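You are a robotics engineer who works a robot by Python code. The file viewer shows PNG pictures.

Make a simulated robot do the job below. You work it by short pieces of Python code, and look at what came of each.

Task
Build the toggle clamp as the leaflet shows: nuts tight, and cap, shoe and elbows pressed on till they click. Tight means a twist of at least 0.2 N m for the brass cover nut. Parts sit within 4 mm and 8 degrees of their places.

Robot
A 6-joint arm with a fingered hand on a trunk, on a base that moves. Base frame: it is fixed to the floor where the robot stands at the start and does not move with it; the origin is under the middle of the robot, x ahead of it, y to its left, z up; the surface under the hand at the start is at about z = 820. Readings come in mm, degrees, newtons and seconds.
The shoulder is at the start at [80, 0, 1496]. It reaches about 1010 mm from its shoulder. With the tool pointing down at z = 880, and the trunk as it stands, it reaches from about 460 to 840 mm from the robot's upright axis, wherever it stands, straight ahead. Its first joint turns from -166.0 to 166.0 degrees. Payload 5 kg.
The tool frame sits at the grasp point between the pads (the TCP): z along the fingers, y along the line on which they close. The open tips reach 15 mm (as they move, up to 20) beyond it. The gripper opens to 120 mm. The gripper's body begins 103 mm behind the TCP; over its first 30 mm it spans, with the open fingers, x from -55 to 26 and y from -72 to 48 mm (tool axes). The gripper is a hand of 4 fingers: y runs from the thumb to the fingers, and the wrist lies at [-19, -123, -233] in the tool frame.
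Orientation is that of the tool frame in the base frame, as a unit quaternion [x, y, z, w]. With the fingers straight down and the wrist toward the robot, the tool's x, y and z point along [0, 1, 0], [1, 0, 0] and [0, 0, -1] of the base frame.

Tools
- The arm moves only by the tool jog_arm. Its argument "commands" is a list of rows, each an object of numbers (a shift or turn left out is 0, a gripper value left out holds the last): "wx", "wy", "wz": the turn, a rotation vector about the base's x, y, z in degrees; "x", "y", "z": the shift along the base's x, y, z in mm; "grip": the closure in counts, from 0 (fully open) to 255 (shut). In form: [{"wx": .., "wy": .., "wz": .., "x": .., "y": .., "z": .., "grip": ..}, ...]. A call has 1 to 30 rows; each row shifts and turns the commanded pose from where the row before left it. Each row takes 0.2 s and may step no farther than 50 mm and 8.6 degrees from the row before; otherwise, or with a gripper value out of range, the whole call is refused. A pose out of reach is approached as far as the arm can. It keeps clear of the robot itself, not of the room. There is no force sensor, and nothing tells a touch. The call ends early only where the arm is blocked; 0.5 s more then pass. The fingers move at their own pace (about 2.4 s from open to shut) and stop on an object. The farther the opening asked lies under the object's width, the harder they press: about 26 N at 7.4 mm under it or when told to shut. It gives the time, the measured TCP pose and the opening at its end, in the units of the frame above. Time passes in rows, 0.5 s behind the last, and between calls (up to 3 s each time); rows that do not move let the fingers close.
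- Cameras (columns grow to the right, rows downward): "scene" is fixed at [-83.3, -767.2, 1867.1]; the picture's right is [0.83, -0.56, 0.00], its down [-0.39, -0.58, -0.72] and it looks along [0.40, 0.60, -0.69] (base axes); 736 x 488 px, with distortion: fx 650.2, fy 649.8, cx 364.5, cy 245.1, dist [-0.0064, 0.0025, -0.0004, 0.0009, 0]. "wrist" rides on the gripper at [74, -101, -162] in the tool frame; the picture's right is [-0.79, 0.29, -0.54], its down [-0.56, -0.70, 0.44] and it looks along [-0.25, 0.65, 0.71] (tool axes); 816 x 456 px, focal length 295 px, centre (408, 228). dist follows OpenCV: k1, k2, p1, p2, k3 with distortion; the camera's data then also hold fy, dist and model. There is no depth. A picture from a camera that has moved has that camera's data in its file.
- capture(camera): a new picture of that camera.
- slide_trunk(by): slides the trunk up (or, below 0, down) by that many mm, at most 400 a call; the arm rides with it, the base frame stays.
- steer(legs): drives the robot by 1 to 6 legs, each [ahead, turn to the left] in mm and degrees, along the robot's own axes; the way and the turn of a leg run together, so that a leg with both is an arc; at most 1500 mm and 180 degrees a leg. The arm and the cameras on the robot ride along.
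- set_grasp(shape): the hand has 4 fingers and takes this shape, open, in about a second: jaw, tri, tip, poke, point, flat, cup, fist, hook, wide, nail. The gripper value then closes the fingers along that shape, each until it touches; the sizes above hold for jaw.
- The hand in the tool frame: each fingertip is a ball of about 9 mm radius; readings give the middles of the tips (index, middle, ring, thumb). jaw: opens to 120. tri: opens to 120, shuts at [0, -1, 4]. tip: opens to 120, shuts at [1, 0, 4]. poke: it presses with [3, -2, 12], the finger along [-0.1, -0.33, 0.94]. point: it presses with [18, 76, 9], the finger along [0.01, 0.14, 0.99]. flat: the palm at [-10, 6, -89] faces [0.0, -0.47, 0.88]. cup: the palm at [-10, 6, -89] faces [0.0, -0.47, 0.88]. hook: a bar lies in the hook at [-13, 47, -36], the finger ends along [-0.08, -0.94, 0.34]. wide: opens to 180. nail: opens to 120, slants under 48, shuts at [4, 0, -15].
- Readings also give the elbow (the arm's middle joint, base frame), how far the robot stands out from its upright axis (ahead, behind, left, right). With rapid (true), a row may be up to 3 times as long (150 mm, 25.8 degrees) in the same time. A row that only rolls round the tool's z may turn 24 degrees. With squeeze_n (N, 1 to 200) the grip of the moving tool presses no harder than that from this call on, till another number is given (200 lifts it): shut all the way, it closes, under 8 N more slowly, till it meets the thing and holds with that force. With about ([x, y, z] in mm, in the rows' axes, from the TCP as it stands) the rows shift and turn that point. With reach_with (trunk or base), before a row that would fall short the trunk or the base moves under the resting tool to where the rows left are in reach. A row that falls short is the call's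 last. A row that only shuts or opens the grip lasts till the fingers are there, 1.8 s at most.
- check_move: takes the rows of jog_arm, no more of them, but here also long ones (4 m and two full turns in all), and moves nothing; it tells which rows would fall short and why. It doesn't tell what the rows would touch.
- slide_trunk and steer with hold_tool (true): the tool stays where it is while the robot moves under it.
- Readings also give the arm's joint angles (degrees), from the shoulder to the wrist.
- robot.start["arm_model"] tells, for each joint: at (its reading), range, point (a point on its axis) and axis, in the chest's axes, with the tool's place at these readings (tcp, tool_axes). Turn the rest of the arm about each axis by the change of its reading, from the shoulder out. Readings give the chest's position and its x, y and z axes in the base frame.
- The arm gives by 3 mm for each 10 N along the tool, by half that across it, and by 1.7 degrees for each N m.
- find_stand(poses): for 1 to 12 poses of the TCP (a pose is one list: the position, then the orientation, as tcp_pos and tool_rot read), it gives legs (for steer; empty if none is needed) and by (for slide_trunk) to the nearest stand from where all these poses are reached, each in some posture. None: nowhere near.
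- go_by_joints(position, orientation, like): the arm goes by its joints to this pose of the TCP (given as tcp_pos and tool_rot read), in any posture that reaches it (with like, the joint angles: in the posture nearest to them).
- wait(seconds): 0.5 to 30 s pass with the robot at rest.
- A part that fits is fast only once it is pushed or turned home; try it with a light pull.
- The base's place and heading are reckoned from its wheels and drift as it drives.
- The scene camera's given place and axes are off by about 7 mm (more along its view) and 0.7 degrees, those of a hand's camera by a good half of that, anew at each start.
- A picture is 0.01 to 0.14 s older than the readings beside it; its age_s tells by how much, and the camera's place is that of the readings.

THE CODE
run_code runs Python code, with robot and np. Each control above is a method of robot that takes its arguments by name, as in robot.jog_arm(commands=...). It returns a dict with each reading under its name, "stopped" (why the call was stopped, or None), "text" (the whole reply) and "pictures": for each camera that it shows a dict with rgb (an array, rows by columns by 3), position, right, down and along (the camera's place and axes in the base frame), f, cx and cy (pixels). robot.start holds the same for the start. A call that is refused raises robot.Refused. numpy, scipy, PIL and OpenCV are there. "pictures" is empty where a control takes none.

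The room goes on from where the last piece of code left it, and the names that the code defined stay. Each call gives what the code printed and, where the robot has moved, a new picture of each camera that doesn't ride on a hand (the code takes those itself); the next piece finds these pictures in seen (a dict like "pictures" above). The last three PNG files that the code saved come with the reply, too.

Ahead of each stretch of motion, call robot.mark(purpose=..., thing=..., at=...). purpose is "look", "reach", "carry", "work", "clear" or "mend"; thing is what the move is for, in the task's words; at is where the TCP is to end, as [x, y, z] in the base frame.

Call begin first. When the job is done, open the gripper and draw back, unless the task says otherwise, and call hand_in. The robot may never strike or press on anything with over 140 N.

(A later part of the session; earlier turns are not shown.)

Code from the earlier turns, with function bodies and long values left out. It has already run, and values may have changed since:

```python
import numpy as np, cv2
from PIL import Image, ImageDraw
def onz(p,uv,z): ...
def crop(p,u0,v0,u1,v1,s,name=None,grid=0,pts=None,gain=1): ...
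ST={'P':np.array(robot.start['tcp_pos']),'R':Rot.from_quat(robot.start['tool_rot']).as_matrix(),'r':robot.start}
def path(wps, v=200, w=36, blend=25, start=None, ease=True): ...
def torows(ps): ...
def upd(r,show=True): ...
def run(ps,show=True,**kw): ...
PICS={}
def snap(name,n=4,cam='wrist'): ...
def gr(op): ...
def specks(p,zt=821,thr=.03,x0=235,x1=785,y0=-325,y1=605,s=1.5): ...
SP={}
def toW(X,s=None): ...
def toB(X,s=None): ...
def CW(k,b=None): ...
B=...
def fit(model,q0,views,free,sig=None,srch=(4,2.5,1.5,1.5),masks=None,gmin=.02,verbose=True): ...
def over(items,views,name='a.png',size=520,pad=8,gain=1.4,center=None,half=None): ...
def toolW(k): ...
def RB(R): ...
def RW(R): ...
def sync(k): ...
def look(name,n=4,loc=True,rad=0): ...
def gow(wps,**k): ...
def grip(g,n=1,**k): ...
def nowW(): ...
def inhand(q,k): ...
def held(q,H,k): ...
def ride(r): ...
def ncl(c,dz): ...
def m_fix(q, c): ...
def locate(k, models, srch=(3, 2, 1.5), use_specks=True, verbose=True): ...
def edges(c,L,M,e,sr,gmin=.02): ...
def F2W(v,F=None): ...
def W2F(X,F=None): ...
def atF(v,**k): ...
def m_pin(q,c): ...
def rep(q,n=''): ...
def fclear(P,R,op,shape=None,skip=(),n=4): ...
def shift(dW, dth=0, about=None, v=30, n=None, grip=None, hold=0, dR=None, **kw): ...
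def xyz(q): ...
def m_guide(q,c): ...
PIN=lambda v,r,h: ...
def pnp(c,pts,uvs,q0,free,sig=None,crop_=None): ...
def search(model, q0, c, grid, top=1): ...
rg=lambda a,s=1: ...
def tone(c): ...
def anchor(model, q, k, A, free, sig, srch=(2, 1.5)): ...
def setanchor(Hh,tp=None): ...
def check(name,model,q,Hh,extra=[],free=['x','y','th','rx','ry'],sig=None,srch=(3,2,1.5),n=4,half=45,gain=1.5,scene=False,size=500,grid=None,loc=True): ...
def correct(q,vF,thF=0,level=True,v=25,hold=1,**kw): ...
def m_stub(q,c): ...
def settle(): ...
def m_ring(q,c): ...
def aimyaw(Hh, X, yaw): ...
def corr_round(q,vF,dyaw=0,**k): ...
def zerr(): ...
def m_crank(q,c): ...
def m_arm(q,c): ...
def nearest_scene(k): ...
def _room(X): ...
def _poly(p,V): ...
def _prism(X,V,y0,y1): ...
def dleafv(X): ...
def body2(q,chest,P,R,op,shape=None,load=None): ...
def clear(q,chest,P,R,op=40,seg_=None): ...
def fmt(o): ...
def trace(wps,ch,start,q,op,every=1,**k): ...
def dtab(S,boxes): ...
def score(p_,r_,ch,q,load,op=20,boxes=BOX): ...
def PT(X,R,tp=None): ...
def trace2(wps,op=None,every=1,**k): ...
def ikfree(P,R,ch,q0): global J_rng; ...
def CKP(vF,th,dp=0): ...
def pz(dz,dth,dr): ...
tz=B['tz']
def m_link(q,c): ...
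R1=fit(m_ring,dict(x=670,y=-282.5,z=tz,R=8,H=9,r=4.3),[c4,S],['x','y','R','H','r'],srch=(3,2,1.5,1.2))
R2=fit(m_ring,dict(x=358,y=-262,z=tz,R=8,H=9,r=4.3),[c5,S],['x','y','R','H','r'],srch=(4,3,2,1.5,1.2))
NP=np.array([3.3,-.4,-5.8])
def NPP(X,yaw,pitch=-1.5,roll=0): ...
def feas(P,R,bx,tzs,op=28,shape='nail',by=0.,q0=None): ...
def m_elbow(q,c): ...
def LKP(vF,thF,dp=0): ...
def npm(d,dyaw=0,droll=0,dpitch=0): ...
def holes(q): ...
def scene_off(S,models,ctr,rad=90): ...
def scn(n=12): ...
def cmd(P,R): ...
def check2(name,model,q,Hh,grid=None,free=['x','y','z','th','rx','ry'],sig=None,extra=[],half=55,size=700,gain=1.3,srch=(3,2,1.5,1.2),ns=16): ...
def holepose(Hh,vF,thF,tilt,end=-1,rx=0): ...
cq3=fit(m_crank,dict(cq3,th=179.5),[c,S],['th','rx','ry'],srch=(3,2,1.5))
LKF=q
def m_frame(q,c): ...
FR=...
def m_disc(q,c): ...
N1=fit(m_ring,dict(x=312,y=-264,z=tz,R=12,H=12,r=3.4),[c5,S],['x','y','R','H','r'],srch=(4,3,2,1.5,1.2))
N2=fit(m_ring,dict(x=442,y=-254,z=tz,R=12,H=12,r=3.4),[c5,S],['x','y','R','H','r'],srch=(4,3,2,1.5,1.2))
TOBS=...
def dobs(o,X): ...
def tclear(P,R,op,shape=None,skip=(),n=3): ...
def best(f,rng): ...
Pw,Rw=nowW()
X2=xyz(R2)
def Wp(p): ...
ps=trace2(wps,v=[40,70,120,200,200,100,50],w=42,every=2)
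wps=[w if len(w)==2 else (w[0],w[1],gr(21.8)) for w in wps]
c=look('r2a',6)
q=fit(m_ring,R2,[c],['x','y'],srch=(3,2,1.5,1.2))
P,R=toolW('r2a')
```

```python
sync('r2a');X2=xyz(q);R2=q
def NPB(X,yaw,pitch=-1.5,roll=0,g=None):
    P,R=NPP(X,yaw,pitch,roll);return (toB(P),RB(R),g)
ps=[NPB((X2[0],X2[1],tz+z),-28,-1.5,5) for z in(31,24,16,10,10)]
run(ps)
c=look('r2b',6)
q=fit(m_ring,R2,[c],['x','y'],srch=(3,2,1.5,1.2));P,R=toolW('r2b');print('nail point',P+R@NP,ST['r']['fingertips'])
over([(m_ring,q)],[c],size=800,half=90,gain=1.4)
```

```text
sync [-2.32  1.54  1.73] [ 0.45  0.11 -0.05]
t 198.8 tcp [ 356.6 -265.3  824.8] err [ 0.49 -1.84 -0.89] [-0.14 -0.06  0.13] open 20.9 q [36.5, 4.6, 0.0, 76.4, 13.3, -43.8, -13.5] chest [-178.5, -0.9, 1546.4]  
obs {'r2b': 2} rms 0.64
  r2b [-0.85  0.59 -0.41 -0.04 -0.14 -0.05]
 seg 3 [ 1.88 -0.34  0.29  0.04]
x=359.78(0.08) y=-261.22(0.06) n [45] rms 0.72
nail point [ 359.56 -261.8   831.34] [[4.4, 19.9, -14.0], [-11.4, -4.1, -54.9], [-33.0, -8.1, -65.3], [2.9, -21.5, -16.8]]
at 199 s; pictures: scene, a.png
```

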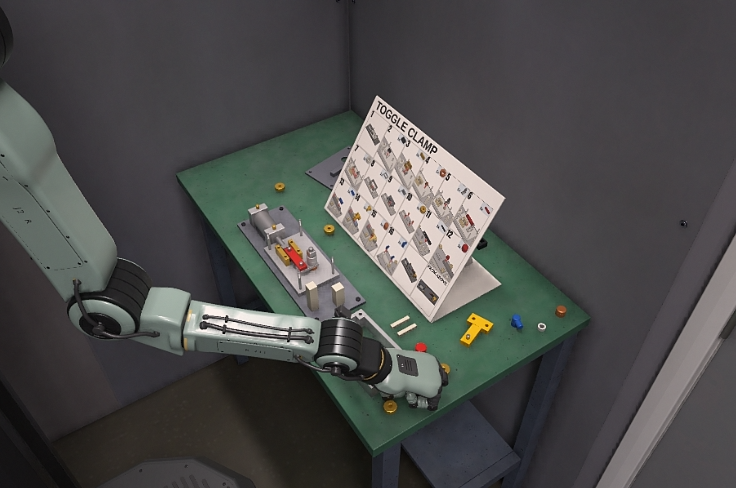

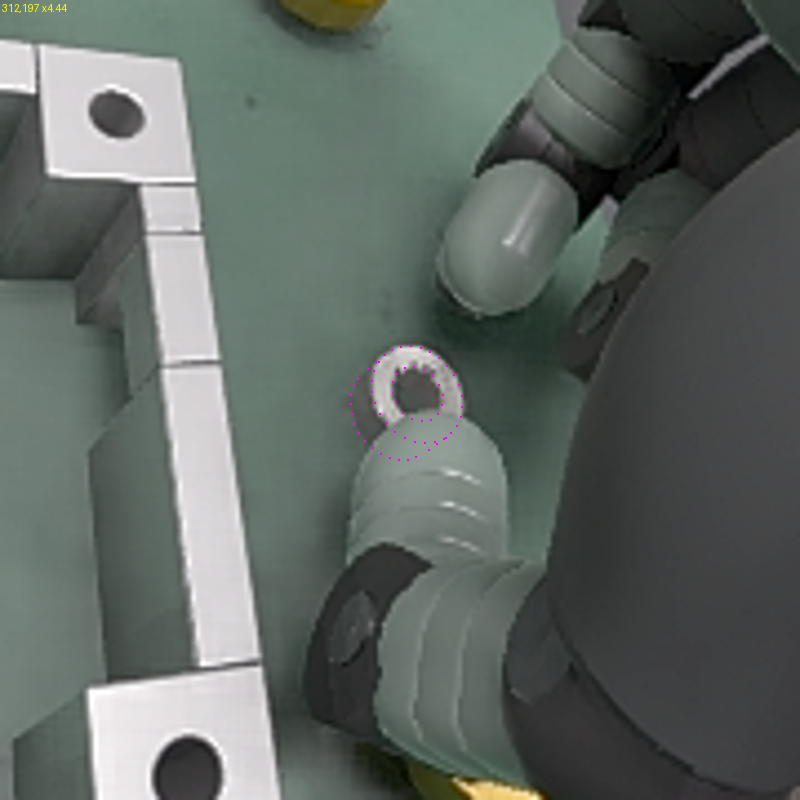

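```python
c=locate('r2b',[(m_frame,FR)]);q=fit(m_ring,R2,[c],['x','y'],srch=(2,1.5,1.2));P,R=toolW('r2b');n_=P+R@NP;print(n_)
d=np.r_[(xyz(q)-n_)[:2],0];dz=n_[2]-(tz-1.2);P0=ST['P'].copy();R_=ST['R']
run([(P0+d+[0,0,-dz*f],R_,None) for f in(.35,.7,.92,1,1)]);print(zerr())
grip(255,squeeze_n=6)
p=snap('r2c',5);p['seg']=ST['seg'];SP['r2c']=specks(CW('r2c'),B['tz'],thr=.02);c=locate('r2c',[(m_frame,FR)])
q=fit(m_ring,q,[c],['x','y'],srch=(3,2,1.5,1.2));H=inhand(q,'r2c');print(H[0]);setanchor(H,NP)
over([(m_ring,q)],[c],size=500,half=40,gain=1.7,name='b.png')
robot.mark(purpose='carry',thing='white ring',at=[float(v) for v in toB(F2W((-14,22.8,39)))])
P0=ST['P'].copy()
run([(P0+[0,0,z],R_,None) for z in (4,12,24,36)])
q=check('r2d',m_ring,q,H,free=['x','y'],loc=False,half=40,size=500,gain=1.6);print(ST['r']['fingertips'])
```

```text
locate r2b [-0.99  0.71 -1.18 -0.11 -0.05 -0.04] n 119 47 rms 0.49
x=359.26(0.08) y=-261.31(0.06) n [45] rms 0.71
[ 358.82 -261.6   831.82]
t 199.9 tcp [ 356.7 -264.3  814.3] err [ 0.16 -1.13 -0.41] [-0.22 -0.11 -0.13] open 21.0 q [36.4, 5.2, 0.0, 73.8, 13.6, -41.8, -14.0] chest [-178.6, -0.8, 1546.4]  
-0.4053153242321059
t 201.2 tcp [ 356.6 -264.2  813.9] err [ 0.06 -1.03 -0.81] [-0.22 -0.11 -0.13] open 12.1 q [36.4, 5.2, 0.0, 73.7, 13.6, -41.7, -14.0] chest [-178.5, -0.9, 1546.4]  
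tips [4.4, 12.8, -14.9] [2.6, -17.3, -17.2]
locate r2c [-0.79  0.3   0.21 -0.1  -0.02 -0.09] n 129 47 rms 0.50
x=359.42(0.13) y=-261.72(0.09) n [28] rms 0.89
[ 2.9  -0.67 -7.22]
anchor (array([ 0.52,  0.31, -1.38]), np.float64(-5.8))
t 202.5 tcp [ 356.7 -265.4  849.9] err [ 0.16 -2.23 -0.81] [-0.22 -0.11 -0.13] open 9.7 q [36.4, 3.8, 0.0, 81.6, 12.2, -48.0, -12.0] chest [-178.6, -0.8, 1546.4]  
held F [   6.73 -399.25   35.25] th 0.7 rx -0.1 ry -0.0
x=358.32(0.12) y=-262.08(0.08) n [32] rms 0.72
seen F [   6.42 -397.83   35.32] th 0.7 rx -0.1 ry -0.0
inhand [ 4.02 -1.6  -7.22]
[[4.9, 12.3, -14.0], [-11.3, -2.8, -68.6], [-33.7, -4.5, -77.1], [2.6, -17.3, -17.2]]
at 203 s; pictures: scene, b.png, a.png
```

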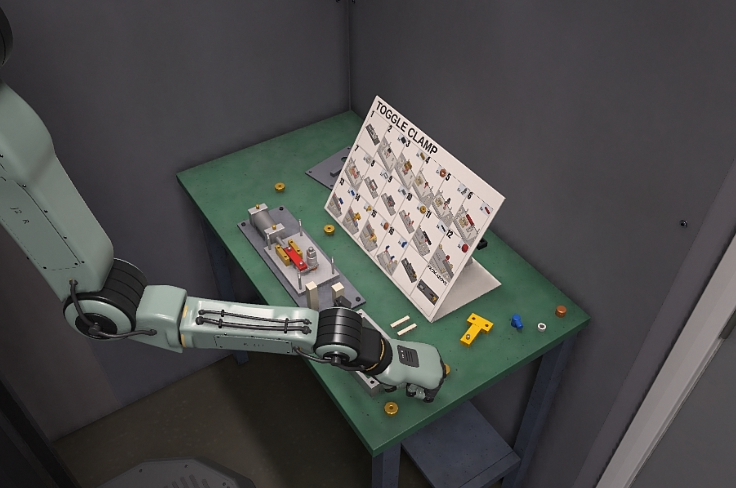

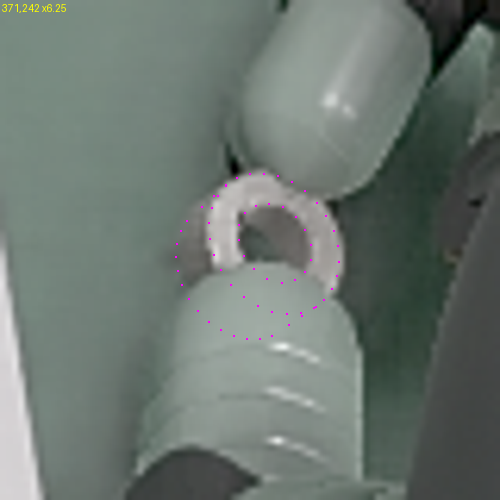

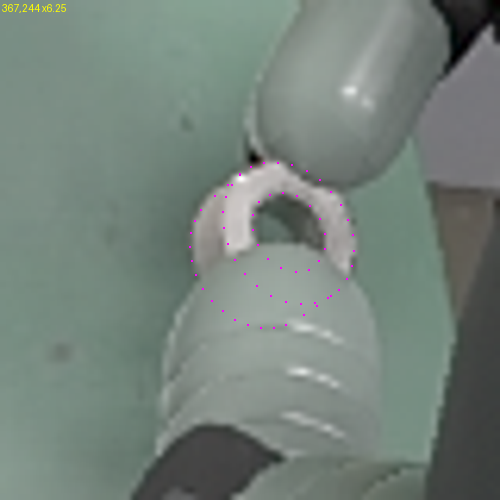

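```python
H=ST['H'];RG=q
def RGP(vF,yaw): return aimyaw(H,F2W(vF),yaw)
wps=[NPP((X2[0],X2[1]+20,tz+75),-20,-1.5,5),NPP(F2W((-5,-170,112)),10,0,5),RGP((-14,0,100),45),RGP((-14.1,22.8,72),54),RGP((-14.1,22.8,54),54)]
ps=trace2(wps,v=[150,230,230,100,50],w=42,every=3)
print([fclear(toW(p_),RW(r_),12,n=1)[0] for p_,r_,g in ps])
robot.mark(purpose='carry',thing='white ring',at=[float(v) for v in toB(RGP((-14.1,22.8,44),54)[0])])
gow(wps,v=[150,230,230,100,50],w=42);settle()
CKM=(m_crank,dict(cq3,rx=0,ry=0));LKM=(m_link,dict(LKF,rx=0,ry=0))
q=check('r2e',m_ring,RG,H,free=['x','y'],extra=[CKM],half=45,size=600,gain=1.3,scene=True);print(ST['r']['fingertips'])
```

```text
0 [ 359. -260.  859.] [ 36.   3.   0.  84.  13. -50. -13.] e0 leaf 156(fing) wall 359(fing) 
3 [ 356. -173.  904.] [ 30.  -1.   0.  97.  19. -62. -23.] e0 leaf 121(fing) wall 359(fing) 
6 [351. -43. 925.] [ 17.  -5.   0. 104.  21. -68. -27.] e0 leaf 135(fing) wall 367(fing) 
9 [348.  78. 919.] [  4.  -3.   0. 101.  27. -70. -38.] e0 leaf 140(fing) wall 370(hand) 
12 [346. 153. 892.] [ -4.   2.   0.  91.  32. -71. -51.] e0 leaf 126(fing) wall 368(hand) 
15 [347. 158. 869.] [ -5.   3.   0.  85.  34. -68. -55.] e0 leaf 114(fing) wall 368(hand) 
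[(205.2, 'thb0', 'base'), (200.4, 'thb1', 'base'), (181.2, 'thb1', 'base'), (149.8, 'thb1', 'postS'), (114.4, 'thb2', 'postS'), (78.7, 'idx1', 'postS'), (56.3, 'idx2', 'postS'), (35.4, 'thb2', 'postT'), (31.9, 'thb2', 'postT'), (26.6, 'idx2', 'cranktop'), (26.4, 'idx2', 'cranktop'), (32.3, 'thb2', 'crsq'), (27.0, 'idx2', 'spin'), (16.2, 'thb2', 'spin'), (8.4, 'thb2', 'spin'), (5.9, 'thb2', 'spin')]
sim rows 16 ikerr 0.0 {'leaf': (114, 'fing', 15), 'wall': (358, 'fing', 1), 'table': (107, 'hand', 0), 'q2': (20, 'col', 6)} q [ -4.67   3.19   0.    85.46  33.78 -68.06 -54.9 ]
t 206.1 tcp [346.7 156.9 867.8] err [ 1.99 -1.76 -0.52] [-0.14 -0.15 -0.17] open 0.0 q [-4.4, 3.2, 0.0, 85.5, 33.7, -68.1, -55.2] chest [-178.4, -0.9, 1546.4]  
t 206.6 tcp [346.5 156.9 867.8] err [ 1.79 -1.76 -0.52] [-0.14 -0.15 -0.17] open 0.0 q [-4.4, 3.2, 0.0, 85.5, 33.7, -68.1, -55.2] chest [-178.5, -0.8, 1546.4]  
locate r2e [ 0.03 -1.11 -0.07  0.04  0.08 -0.05] n 440 47 rms 0.57
held F [-12.71  21.09  53.55] th 82.6 rx -0.4 ry 0.2
x=344.08(0.21) y=157.75(0.28) n [12] rms 1.01
seen F [-12.79  21.68  53.59] th 82.6 rx -0.4 ry 0.2
inhand [ 4.43 -1.16 -7.23]
[[5.8, 4.1, -14.7], [-11.2, -2.2, -68.6], [-33.7, -4.5, -77.1], [2.7, -8.5, -17.3]]
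at 207 s; pictures: scene, a.png
```

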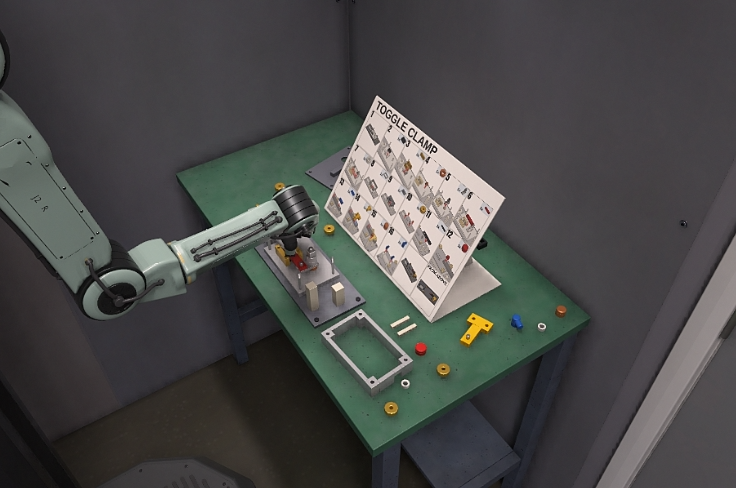

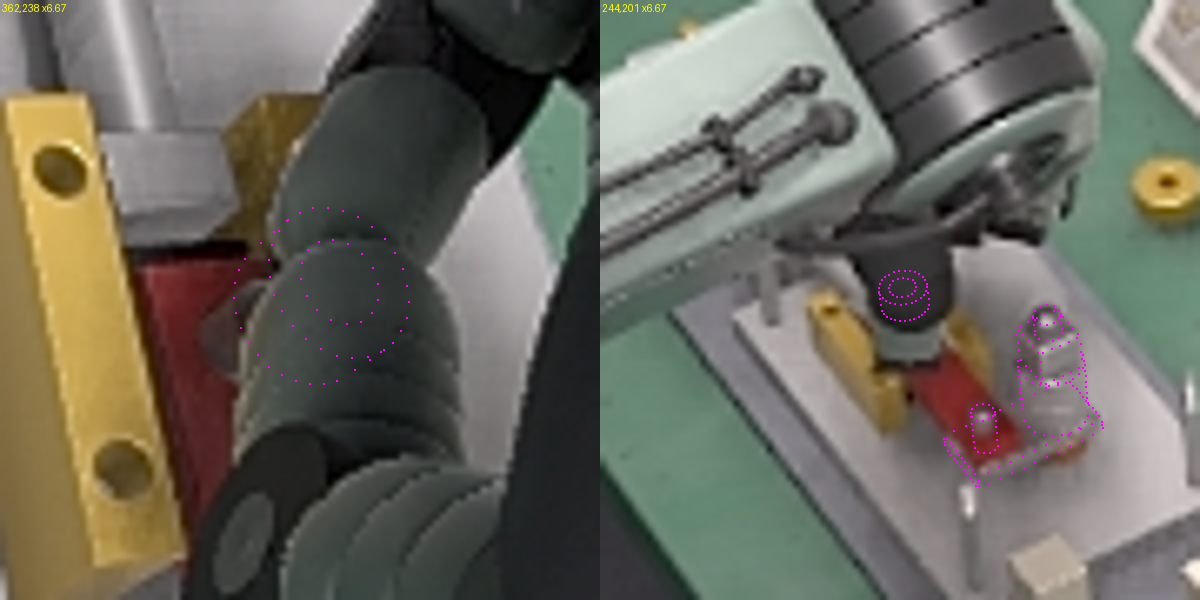

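```python
S=scn(24);crop(S,375,355,435,420,14,'s.png',gain=1.2,grid=10)
X=onz(S,np.array([405.2,383.2]),tz+7.5);print(X)
R2b=fit(m_ring,dict(R2,x=X[0],y=X[1]),[S],['x','y'],srch=(2,1.5,1.2))
N1b=fit(m_ring,N1,[S],['x','y'],srch=(3,2,1.5,1.2))
FRb=fit(m_frame,FR,[S],['x','y','th'],srch=(2,1.5,1.2))
im=Image.new('RGB',(1500,500))
for i,k in enumerate(('r2b','r2c','r2d')):im.paste(crop(PICS[k],380,245,440,305,500/60,gain=1.8),(500*i,0))
im.save('b.png')
```

```text
[ 365.34 -237.91  829.54]
x=365.50(0.14) y=-236.77(0.14) n [57] rms 0.34
x=310.76(0.15) y=-267.83(0.16) n [57] rms 0.82
x=342.00(0.07) y=-140.38(0.08) th=3.89(0.07) n [252] rms 0.46
at 207 s; pictures: s.png, b.png
```

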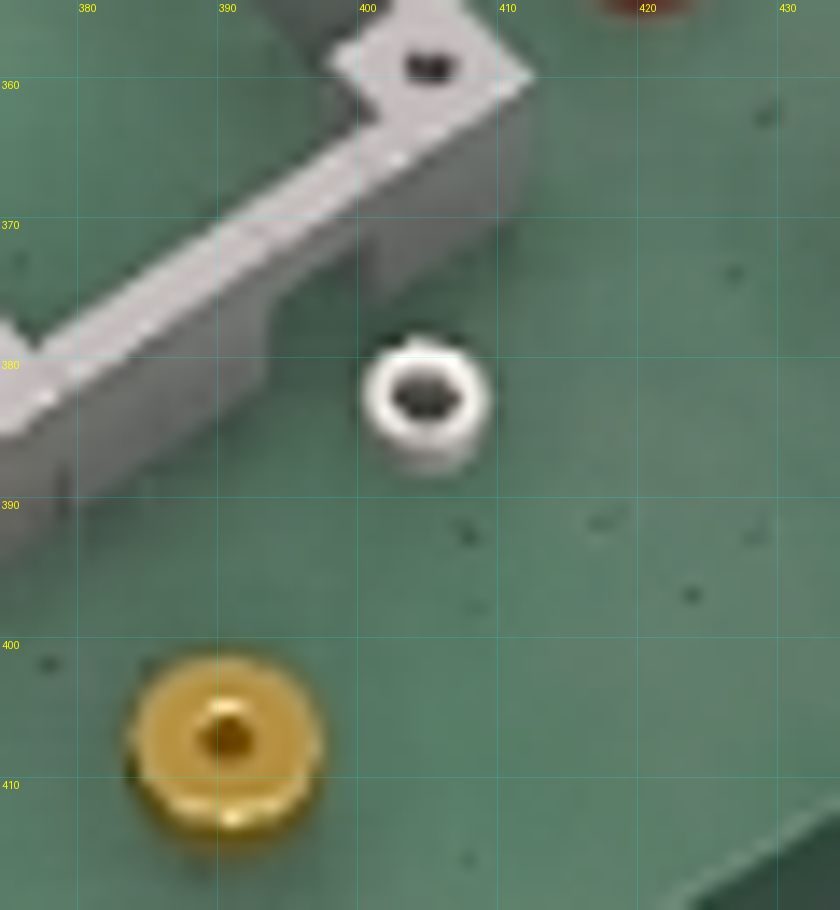

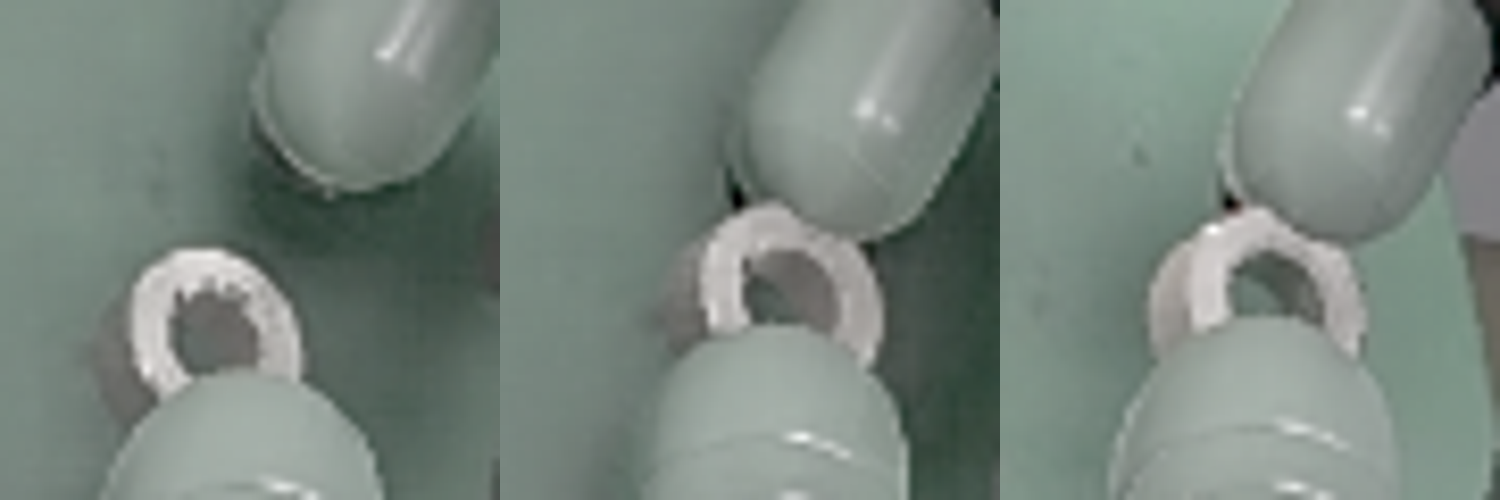

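```python
TOBS['n1']=('c',N1b['x'],N1b['y'],12,tz+14.5);N1=N1b;R2=R2b;X2=xyz(R2)
for ro in(0,3):
  for yw in range(-2,14,3):print(ro,yw,tclear(*NPP((X2[0],X2[1],tz-3),yw,-1.5,ro),25,skip=('r2',),n=3),min(tclear(*NPP((X2[0],X2[1],tz-3),yw,-1.5,ro),12,skip=('r2',),n=1)))
for k in('sl9','sl10','sl11','ws2','ws3','ws4','ws5','ws6','ws7'):
    r_=PICS[k]['read'];print(k,r_['shape'],r_['opening'],r_['fingertips'][0],r_['fingertips'][3],r_['tcp_pos'],toolW(k)[0][2])
im=Image.new('RGB',(1500,1000))
for i,k in enumerate(('ws2','ws3','ws4','ws5','ws6','ws7')):im.paste(crop(PICS[k],375,240,445,310,500/70,gain=1.8),(500*(i%3),500*(i//3)))
im.save('b.png')
```

```text
0 -2 [(-3.8, 'thb1', 'frame'), (10.3, 'idx1', 'n2'), (14.7, 'thb1', 'n1')] (-3.3, 'thb1', 'frame')
0 1 [(-1.4, 'thb1', 'frame'), (12.1, 'idx1', 'n2'), (12.6, 'thb1', 'n1')] (-1.2, 'thb1', 'frame')
0 4 [(1.0, 'thb1', 'frame'), (10.6, 'thb1', 'n1'), (14.1, 'idx1', 'n2')] (1.0, 'thb1', 'frame')
0 7 [(3.5, 'thb1', 'frame'), (8.6, 'thb1', 'n1'), (16.2, 'idx1', 'n2')] (3.2, 'thb1', 'frame')
0 10 [(3.8, 'idx2', 'frame'), (6.7, 'thb1', 'n1'), (16.1, 'idx0', 'cap')] (2.6, 'idx1', 'frame')
0 13 [(1.8, 'idx2', 'frame'), (5.0, 'thb1', 'n1'), (14.3, 'idx0', 'cap')] (0.6, 'idx1', 'frame')
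3 -2 [(-2.0, 'thb1', 'frame'), (9.6, 'idx1', 'n2'), (14.0, 'thb1', 'n1')] (-1.5, 'thb1', 'frame')
3 1 [(0.5, 'thb1', 'frame'), (11.3, 'idx1', 'n2'), (11.9, 'thb1', 'n1')] (0.7, 'thb1', 'frame')
3 4 [(2.9, 'thb1', 'frame'), (9.9, 'thb1', 'n1'), (13.3, 'idx1', 'n2')] (2.9, 'thb1', 'frame')
3 7 [(5.3, 'thb1', 'frame'), (8.0, 'thb1', 'n1'), (15.4, 'idx1', 'n2')] (5.1, 'idx1', 'frame')
3 10 [(4.3, 'idx2', 'frame'), (6.1, 'thb1', 'n1'), (17.4, 'idx0', 'cap')] (3.1, 'idx1', 'frame')
3 13 [(2.4, 'idx2', 'frame'), (4.4, 'thb1', 'n1'), (15.4, 'idx0', 'cap')] (1.2, 'idx1', 'frame')
sl9 nail 24.6 [4.0, 22.3, -14.2] [3.1, -23.9, -16.1] [729.9, -153.1, 828.0] 828.3209152076868
sl10 nail 24.6 [4.0, 22.3, -14.2] [3.1, -23.9, -16.1] [729.9, -153.1, 828.0] 827.7743955777607
sl11 nail 24.3 [3.9, 21.4, -13.6] [2.8, -22.7, -16.3] [589.7, -249.2, 869.2] 869.8847314201321
ws2 nail 16.1 [4.9, 14.7, -15.3] [3.3, -20.5, -17.0] [456.2, -5.1, 815.0] 815.0818272992543
ws3 nail 13.8 [5.0, 13.9, -14.3] [3.3, -20.5, -17.0] [456.6, -5.0, 830.2] 830.0269804429315
ws4 nail 13.8 [5.0, 13.9, -14.3] [3.3, -20.5, -17.0] [371.0, 105.8, 862.7] 862.8850014396014
ws5 nail 13.8 [5.0, 13.9, -14.3] [3.3, -20.5, -17.0] [372.0, 106.4, 859.7] 859.0687929870539
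ws6 nail 13.4 [5.0, 13.9, -14.3] [2.2, -20.3, -16.5] [372.4, 108.6, 852.1] 852.3423453240255
ws7 nail 13.5 [5.1, 13.1, -14.3] [2.2, -20.3, -16.5] [371.6, 107.6, 836.9] 837.642368714745
at 207 s; pictures: b.png
```

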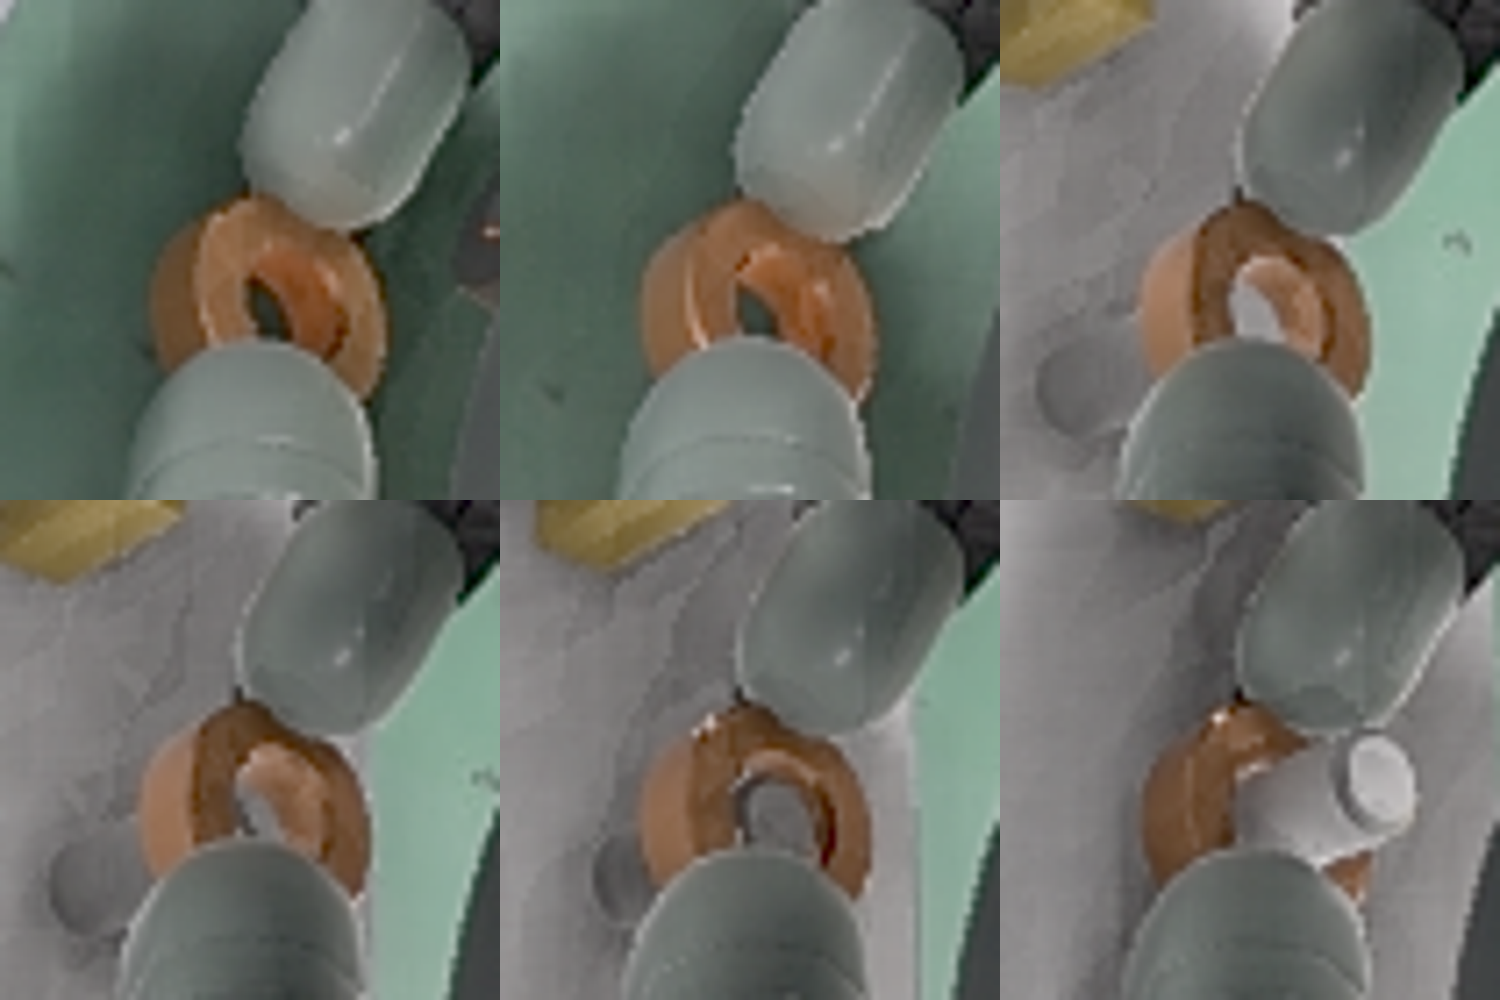

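```python
yw=8.5;g=gr(25)
wps=[NPP(F2W((-14,22,75)),54,-1.5,5),NPP(F2W((-14,-10,102)),45,0,3)+(g,),NPP(F2W((-5,-170,112)),20,0,0)+(g,),NPP((X2[0],X2[1]+15,tz+70),yw,-1.5,0)+(g,),NPP((X2[0],X2[1]-1,tz+36),yw,-1.5,0)+(g,)]
ps=trace2(wps,v=[80,150,240,230,80],w=42,every=4)
print([fclear(toW(p_),RW(r_),25,n=1)[0][0] for p_,r_,g_ in ps]);print([tclear(toW(p_),RW(r_),25,n=1)[0][0] for p_,r_,g_ in ps])
robot.mark(purpose='mend',thing='white ring',at=[float(v) for v in toB(NPP((X2[0],X2[1],tz-2),yw)[0])])
gow(wps,v=[80,150,240,230,80],w=42);settle()
def lookm(name,models,n=5):
    p=snap(name,n);p['seg']=ST['seg'];SP[name]=specks(CW(name),B['tz'],thr=.02);c=locate(name,models);SP.pop(name);return c
c=lookm('r2f',[(m_frame,FR)])
q=fit(m_ring,R2,[c],['x','y'],srch=(3,2,1.5,1.2));P,R=toolW('r2f');print('nail point',P+R@NP,ST['r']['fingertips'])
over([(m_ring,q)],[c],size=800,half=110,gain=1.3)
```

```text
0 [346. 158. 873.] [ -5.   3.   0.  86.  34. -69. -54.] e0 leaf 116(fing) wall 368(hand) 
4 [347.  68. 922.] [  4.  -3.   0. 102.  25. -72. -42.] e0 leaf 142(fing) wall 371(hand) 
8 [ 357. -109.  912.] [ 25.  -1.   0.  98.  25. -69. -44.] e0 leaf 127(fing) wall 365(fing) 
12 [ 367. -234.  868.] [ 39.   8.   0.  80.  31. -63. -55.] e0 leaf 115(fing) wall 353(fing) 
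14 [ 367. -241.  852.] [ 39.   9.   0.  76.  32. -61. -58.] e0 leaf 113(fing) wall 352(fing) 
[14.0, 22.1, 32.6, 27.0, 29.6, 32.7, 47.0, 60.4, 86.5, 123.3, 161.1, 184.9, 190.4, 192.5, 193.1]
[116.5, 125.5, 138.0, 149.1, 130.3, 104.0, 84.9, 73.9, 64.9, 55.3, 45.5, 33.8, 22.6, 14.8, 12.7]
sim rows 15 ikerr 0.0 {'leaf': (113, 'fing', 14), 'wall': (352, 'fing', 13), 'table': (104, 'hand', 14), 'q2': (21, 'col', 5)} q [ 39.37   9.1    0.    75.76  31.87 -60.92 -57.68]
t 209.9 tcp [ 365.6 -242.6  851. ] err [ 1.18 -2.02 -0.95] [-0.1  -0.13 -0.11] open 24.5 q [39.6, 9.4, 0.0, 75.4, 32.0, -60.8, -58.0] chest [-178.6, -0.7, 1546.0]  
t 210.4 tcp [ 365.4 -242.4  851. ] err [ 0.98 -1.82 -0.95] [-0.1  -0.13 -0.11] open 24.5 q [39.6, 9.3, 0.0, 75.4, 32.0, -60.8, -58.0] chest [-178.7, -0.6, 1546.0]  
locate r2f [ 0.18 -1.21 -0.68 -0.03  0.05 -0.04] n 230 39 rms 0.46
x=365.36(0.06) y=-237.02(0.06) n [61] rms 0.59
nail point [ 365.96 -239.08  857.48] [[4.1, 22.4, -14.6], [-11.7, -4.2, -55.5], [-32.5, -8.2, -66.2], [3.2, -22.1, -17.8]]
at 210 s; pictures: scene, a.png
```

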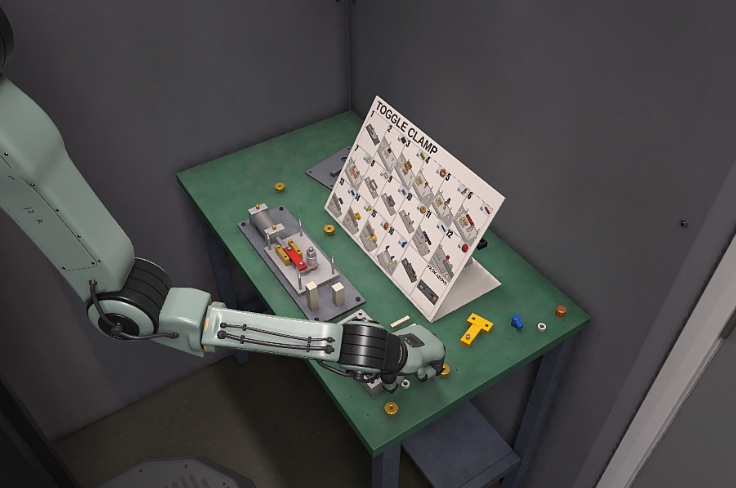

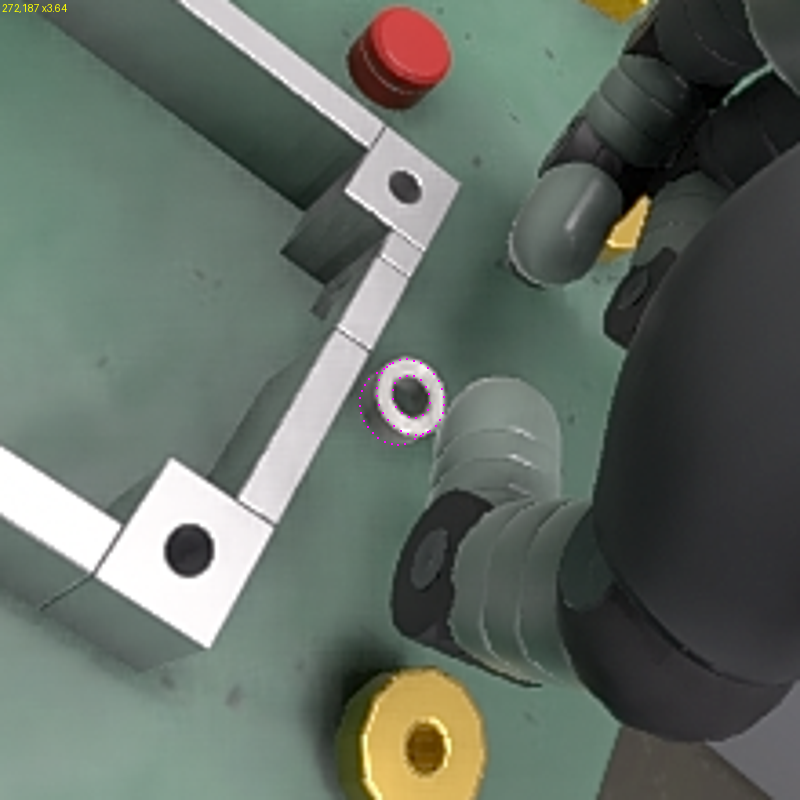

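```python
sync('r2f');R2=q;X2=xyz(q);NP=np.array([3.6,-.4,-5.8])
run([NPB((X2[0],X2[1]-dy,tz+z),yw) for z,dy in((31,.8),(23,.5),(14,.3),(6,0),(1,0),(-1.5,0),(-2.8,0),(-2.8,0))]);print(zerr(),ST['r']['fingertips'])
c=lookm('r2g',[(m_frame,FR)])
q=fit(m_ring,R2,[c],['x','y'],srch=(3,2,1.5,1.2));P,R=toolW('r2g');print('nail point',P+R@NP,'ring in hand',inhand(q,'r2g')[0])
over([(m_ring,q)],[c],size=700,half=60,gain=1.6)
```

```text
sync [ 0.47 -1.32 -0.55] [-0.09  0.01 -0.01]
t 212.4 tcp [ 364.2 -239.8  812.8] err [-0.13  0.33 -0.35] [-0.1  -0.13 -0.11] open 25.3 q [39.4, 10.7, 0.0, 67.1, 34.3, -54.8, -62.4] chest [-178.9, -0.5, 1546.0]  
-0.3536025412983008 [[4.1, 22.4, -14.6], [-11.7, -4.2, -55.5], [-32.5, -8.2, -66.2], [3.2, -22.1, -17.8]]
locate r2g [-0.28 -1.33 -0.16 -0.03 -0.02  0.05] n 217 29 rms 0.53
x=365.50(0.08) y=-237.25(0.07) n [48] rms 0.92
nail point [ 365.45 -236.39  819.96] ring in hand [ 2.74 -0.42 -7.88]
at 212 s; pictures: scene, a.png
```

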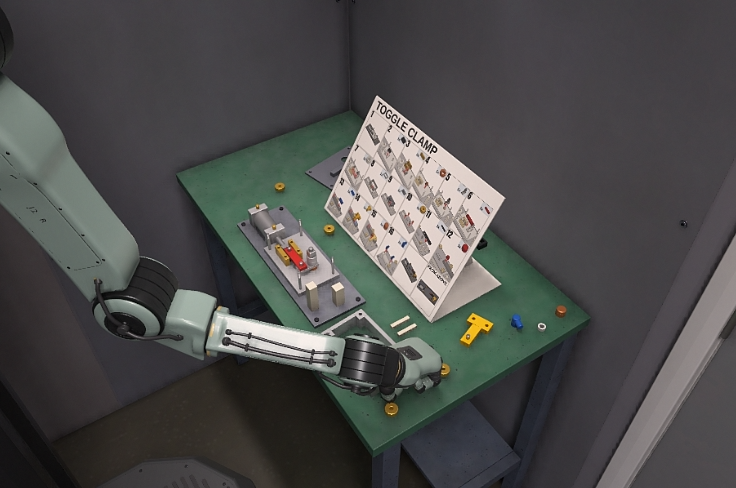

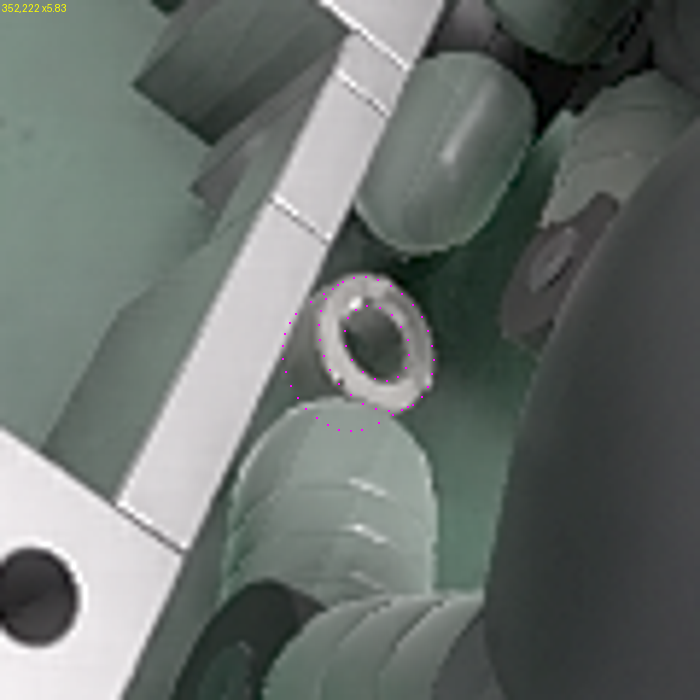

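```python
P0=ST['P'].copy();R_=ST['R'];d=-.8*R_[:,0]
run([(P0+d+[0,0,-1],R_,None),(P0+d+[0,0,-2],R_,None)]);print(zerr(),ST['r']['fingertips'])
c=lookm('r2h',[(m_frame,FR)])
q=fit(m_ring,R2,[c],['x','y'],srch=(3,2,1.5,1.2));P,R=toolW('r2h');print('nail point',P+R@NP,'ring in hand',inhand(q,'r2h')[0])
im=Image.new('RGB',(1500,500))
for i,k in enumerate(('r2f','r2g','r2h')):im.paste(crop(PICS[k],370,225,460,315,500/90,gain=1.8,grid=10),(500*i,0))
im.save('b.png')
```

```text
t 213.0 tcp [ 364.1 -240.1  813.1] err [-0.35  0.82  1.95] [-0.01 -0.21 -0.11] open 25.0 q [39.5, 10.8, 0.0, 66.8, 34.5, -54.8, -62.5] chest [-179.6, 0.6, 1547.5]  
1.9463974587017674 [[4.1, 22.4, -14.6], [-11.7, -4.2, -55.5], [-32.5, -8.2, -66.2], [3.2, -22.1, -17.8]]
locate r2h [-0.29 -1.54 -0.21 -0.05 -0.01  0.03] n 215 29 rms 0.53
x=365.49(0.07) y=-237.21(0.07) n [45] rms 0.87
nail point [ 365.51 -236.62  820.31] ring in hand [ 3.01 -0.46 -7.53]
at 213 s; pictures: scene, b.png
```

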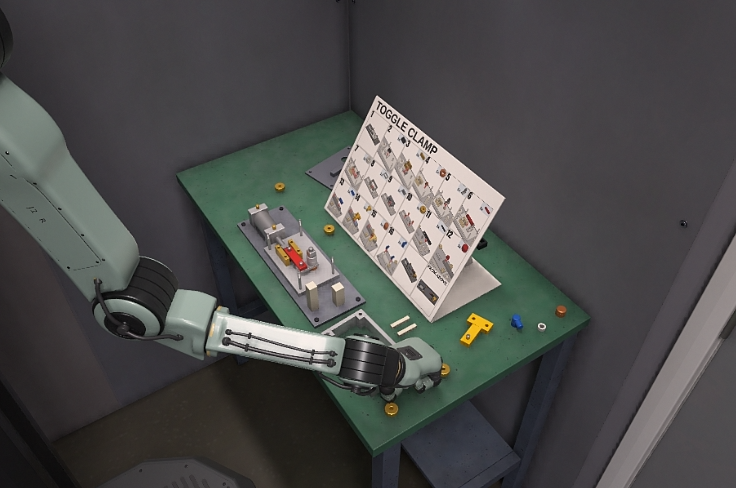

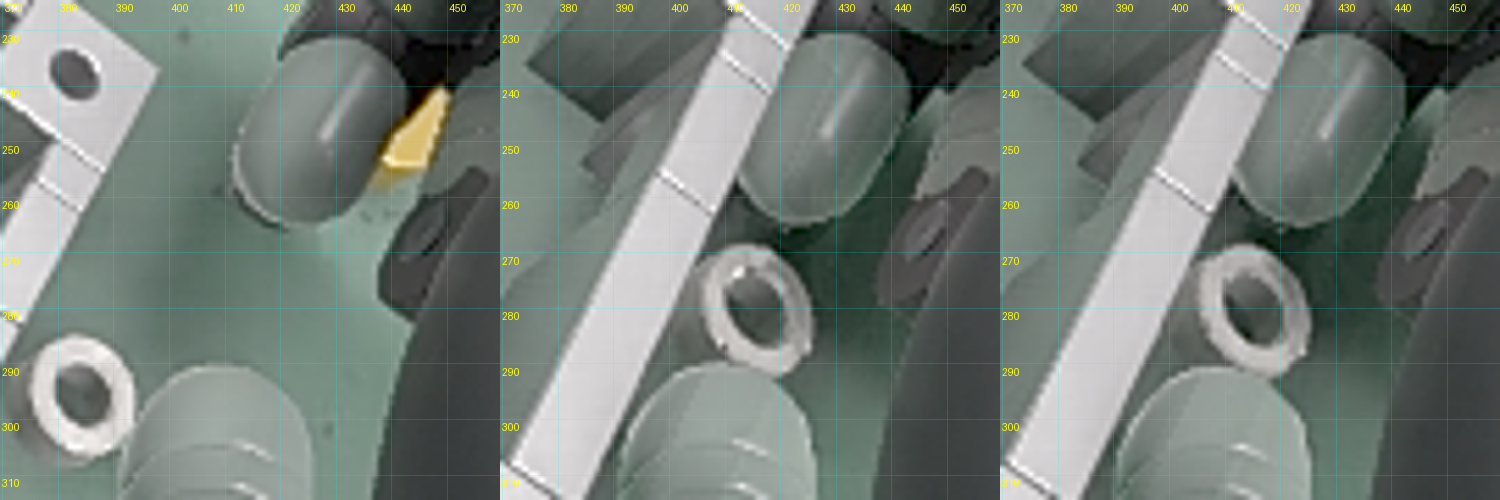

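```python
P0=ST['P'].copy()
run([(P0+[0,0,1.5],R_,None)],show=False)
grip(255,squeeze_n=4)
c=lookm('r2i',[(m_frame,FR)])
q=fit(m_ring,q,[c],['x','y'],srch=(3,2,1.5,1.2));H=inhand(q,'r2i');print(H[0]);setanchor(H,NP)
P0=ST['P'].copy()
run([(P0+[0,0,z],R_,None) for z in (3,7)])
q=check('r2j',m_ring,q,H,free=['x','y'],loc=False,half=40,size=500,gain=1.6);print(ST['r']['fingertips'])
upd(robot.wait(seconds=1.0))
q=check('r2k',m_ring,q,H,free=['x','y'],loc=False,half=40,size=500,gain=1.6);print(ST['r']['fingertips'])
im=Image.new('RGB',(1500,500))
for i,k in enumerate(('r2i','r2j','r2k')):im.paste(crop(PICS[k],380,245,440,305,500/60,gain=1.8,grid=10),(500*i,0))
im.save('b.png')
```

```text
t 214.0 tcp [ 363.4 -241.3  814.1] err [-1.05 -0.38  1.45] [-0.1  -0.13 -0.11] open 17.0 q [39.5, 10.8, 0.0, 66.9, 34.4, -54.8, -62.5] chest [-179.2, 0.1, 1547.4]  
tips [5.3, 14.8, -15.2] [2.7, -17.7, -17.3]
locate r2i [-0.47  0.03 -0.9  -0.02 -0.05 -0.01] n 216 27 rms 0.53
x=365.61(0.10) y=-236.95(0.06) n [36] rms 0.82
[ 4.42  0.13 -7.78]
anchor (array([-0.35, -0.88, -1.99]), np.float64(-5.8))
t 214.9 tcp [ 364.7 -240.9  819.9] err [0.25 0.02 0.25] [-0.19 -0.06 -0.19] open 12.3 q [39.6, 10.5, 0.0, 68.3, 34.0, -55.8, -61.8] chest [-178.6, -0.3, 1546.2]  
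held F [  12.03 -373.4     4.1 ] th 0.8 rx -0.0 ry -0.1
x=362.89(0.10) y=-237.59(0.06) n [37] rms 0.84
seen F [  10.8  -373.34    4.06] th 0.8 rx -0.0 ry -0.1
inhand [ 4.67 -1.07 -7.78]
[[5.1, 13.2, -15.1], [-11.9, -3.8, -64.2], [-32.3, -7.2, -73.5], [2.7, -17.7, -17.3]]
t 215.9 tcp [ 365.1 -241.1  820. ] err [ 0.65 -0.18  0.35] [-0.01 -0.21 -0.19] open 12.3 q [39.6, 10.5, 0.0, 68.2, 34.0, -55.8, -61.8] chest [-178.5, -0.3, 1546.2]  
held F [  12.36 -373.54    4.14] th 0.8 rx -0.0 ry -0.1
x=363.31(0.10) y=-237.71(0.06) n [37] rms 0.83
seen F [  11.19 -373.48    4.11] th 0.8 rx -0.0 ry -0.1
inhand [ 4.66 -1.01 -7.78]
[[5.1, 13.2, -15.1], [-11.9, -4.2, -65.1], [-32.9, -7.0, -74.4], [2.7, -17.7, -17.3]]
at 216 s; pictures: scene, a.png, b.png
```

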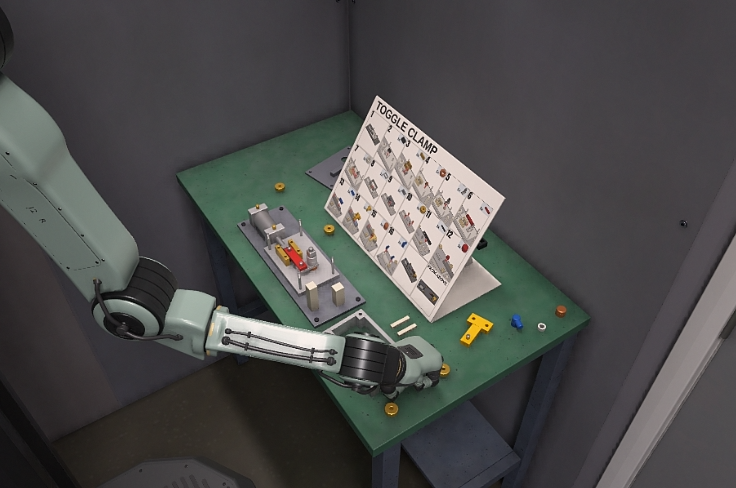

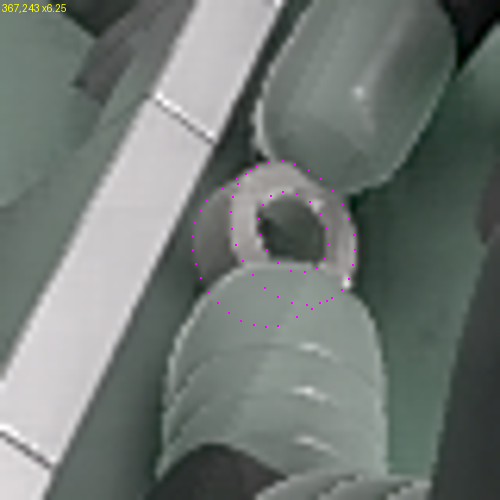

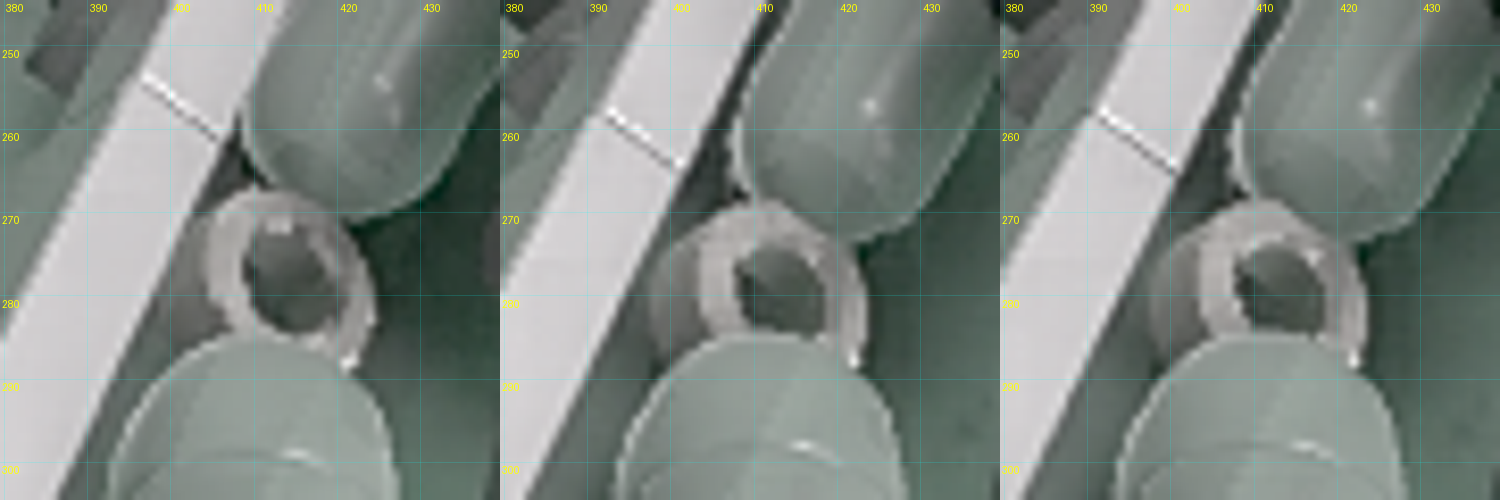

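```python
H=ST['H'];RG=q
Pw,Rw=nowW();Np=Pw+Rw@NP
wps=[Wp(npm((0,-1,16))),Wp(npm((0,0,44))),NPP((X2[0]-3,X2[1]+50,tz+75),12),NPP(F2W((-5,-170,105)),22),RGP((-14,-10,96),45),RGP((-14.1,22.8,70),50),RGP((-14.1,22.8,54),50)]
v=[40,70,150,200,200,100,50]
ps=path([(toB(w[0]),RB(w[1])) for w in wps],v=v,w=42)
print([fclear(toW(p_),RW(r_),12,n=1)[0][0] for p_,r_,g in ps])
robot.mark(purpose='carry',thing='white ring',at=[float(v) for v in toB(RGP((-14.1,22.8,44),50)[0])])
gow(wps,v=v,w=42);settle()
q=check('r2l',m_ring,RG,H,free=['x','y'],extra=[CKM],half=45,size=600,gain=1.3,scene=True);print(ST['r']['fingertips'])
```

```text
[187.1, 188.6, 190.8, 193.6, 191.9, 176.8, 155.6, 122.5, 89.0, 61.6, 47.9, 30.6, 25.3, 21.4, 20.4, 28.1, 25.1, 15.5, 8.2, 6.0]
sim rows 20 ikerr 0.0 {'leaf': (100, 'fing', 0), 'wall': (350, 'fing', 3), 'table': (74, 'hand', 0), 'q2': (21, 'col', 12)} q [ -7.1    0.01   0.    89.53  28.47 -62.41 -50.16]
t 220.2 tcp [345.1 157.1 867.1] err [-0.17 -0.04 -0.97] [ 0.04 -0.22 -0.31] open 12.2 q [-7.0, -0.3, 0.0, 89.7, 28.5, -62.0, -50.3] chest [-178.4, -0.2, 1546.2]  
t 220.7 tcp [345.  157.1 867.3] err [-0.27 -0.04 -0.77] [ 0.04 -0.22 -0.31] open 12.2 q [-6.9, -0.3, 0.0, 89.8, 28.5, -62.0, -50.3] chest [-178.4, -0.2, 1546.2]  
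locate r2l [-0.78  0.84  0.17 -0.07  0.14 -0.02] n 417 51 rms 0.53
held F [-14.18  21.72  53.55] th 42.0 rx -0.3 ry -0.2
x=342.48(0.09) y=158.15(0.09) n [37] rms 0.89
seen F [-14.3   22.15  53.55] th 42.0 rx -0.3 ry -0.2
inhand [ 5.03 -0.76 -7.78]
[[5.4, 14.0, -15.3], [-11.9, -4.2, -65.1], [-32.9, -7.0, -74.4], [3.5, -16.9, -16.7]]
at 221 s; pictures: scene, a.png
```

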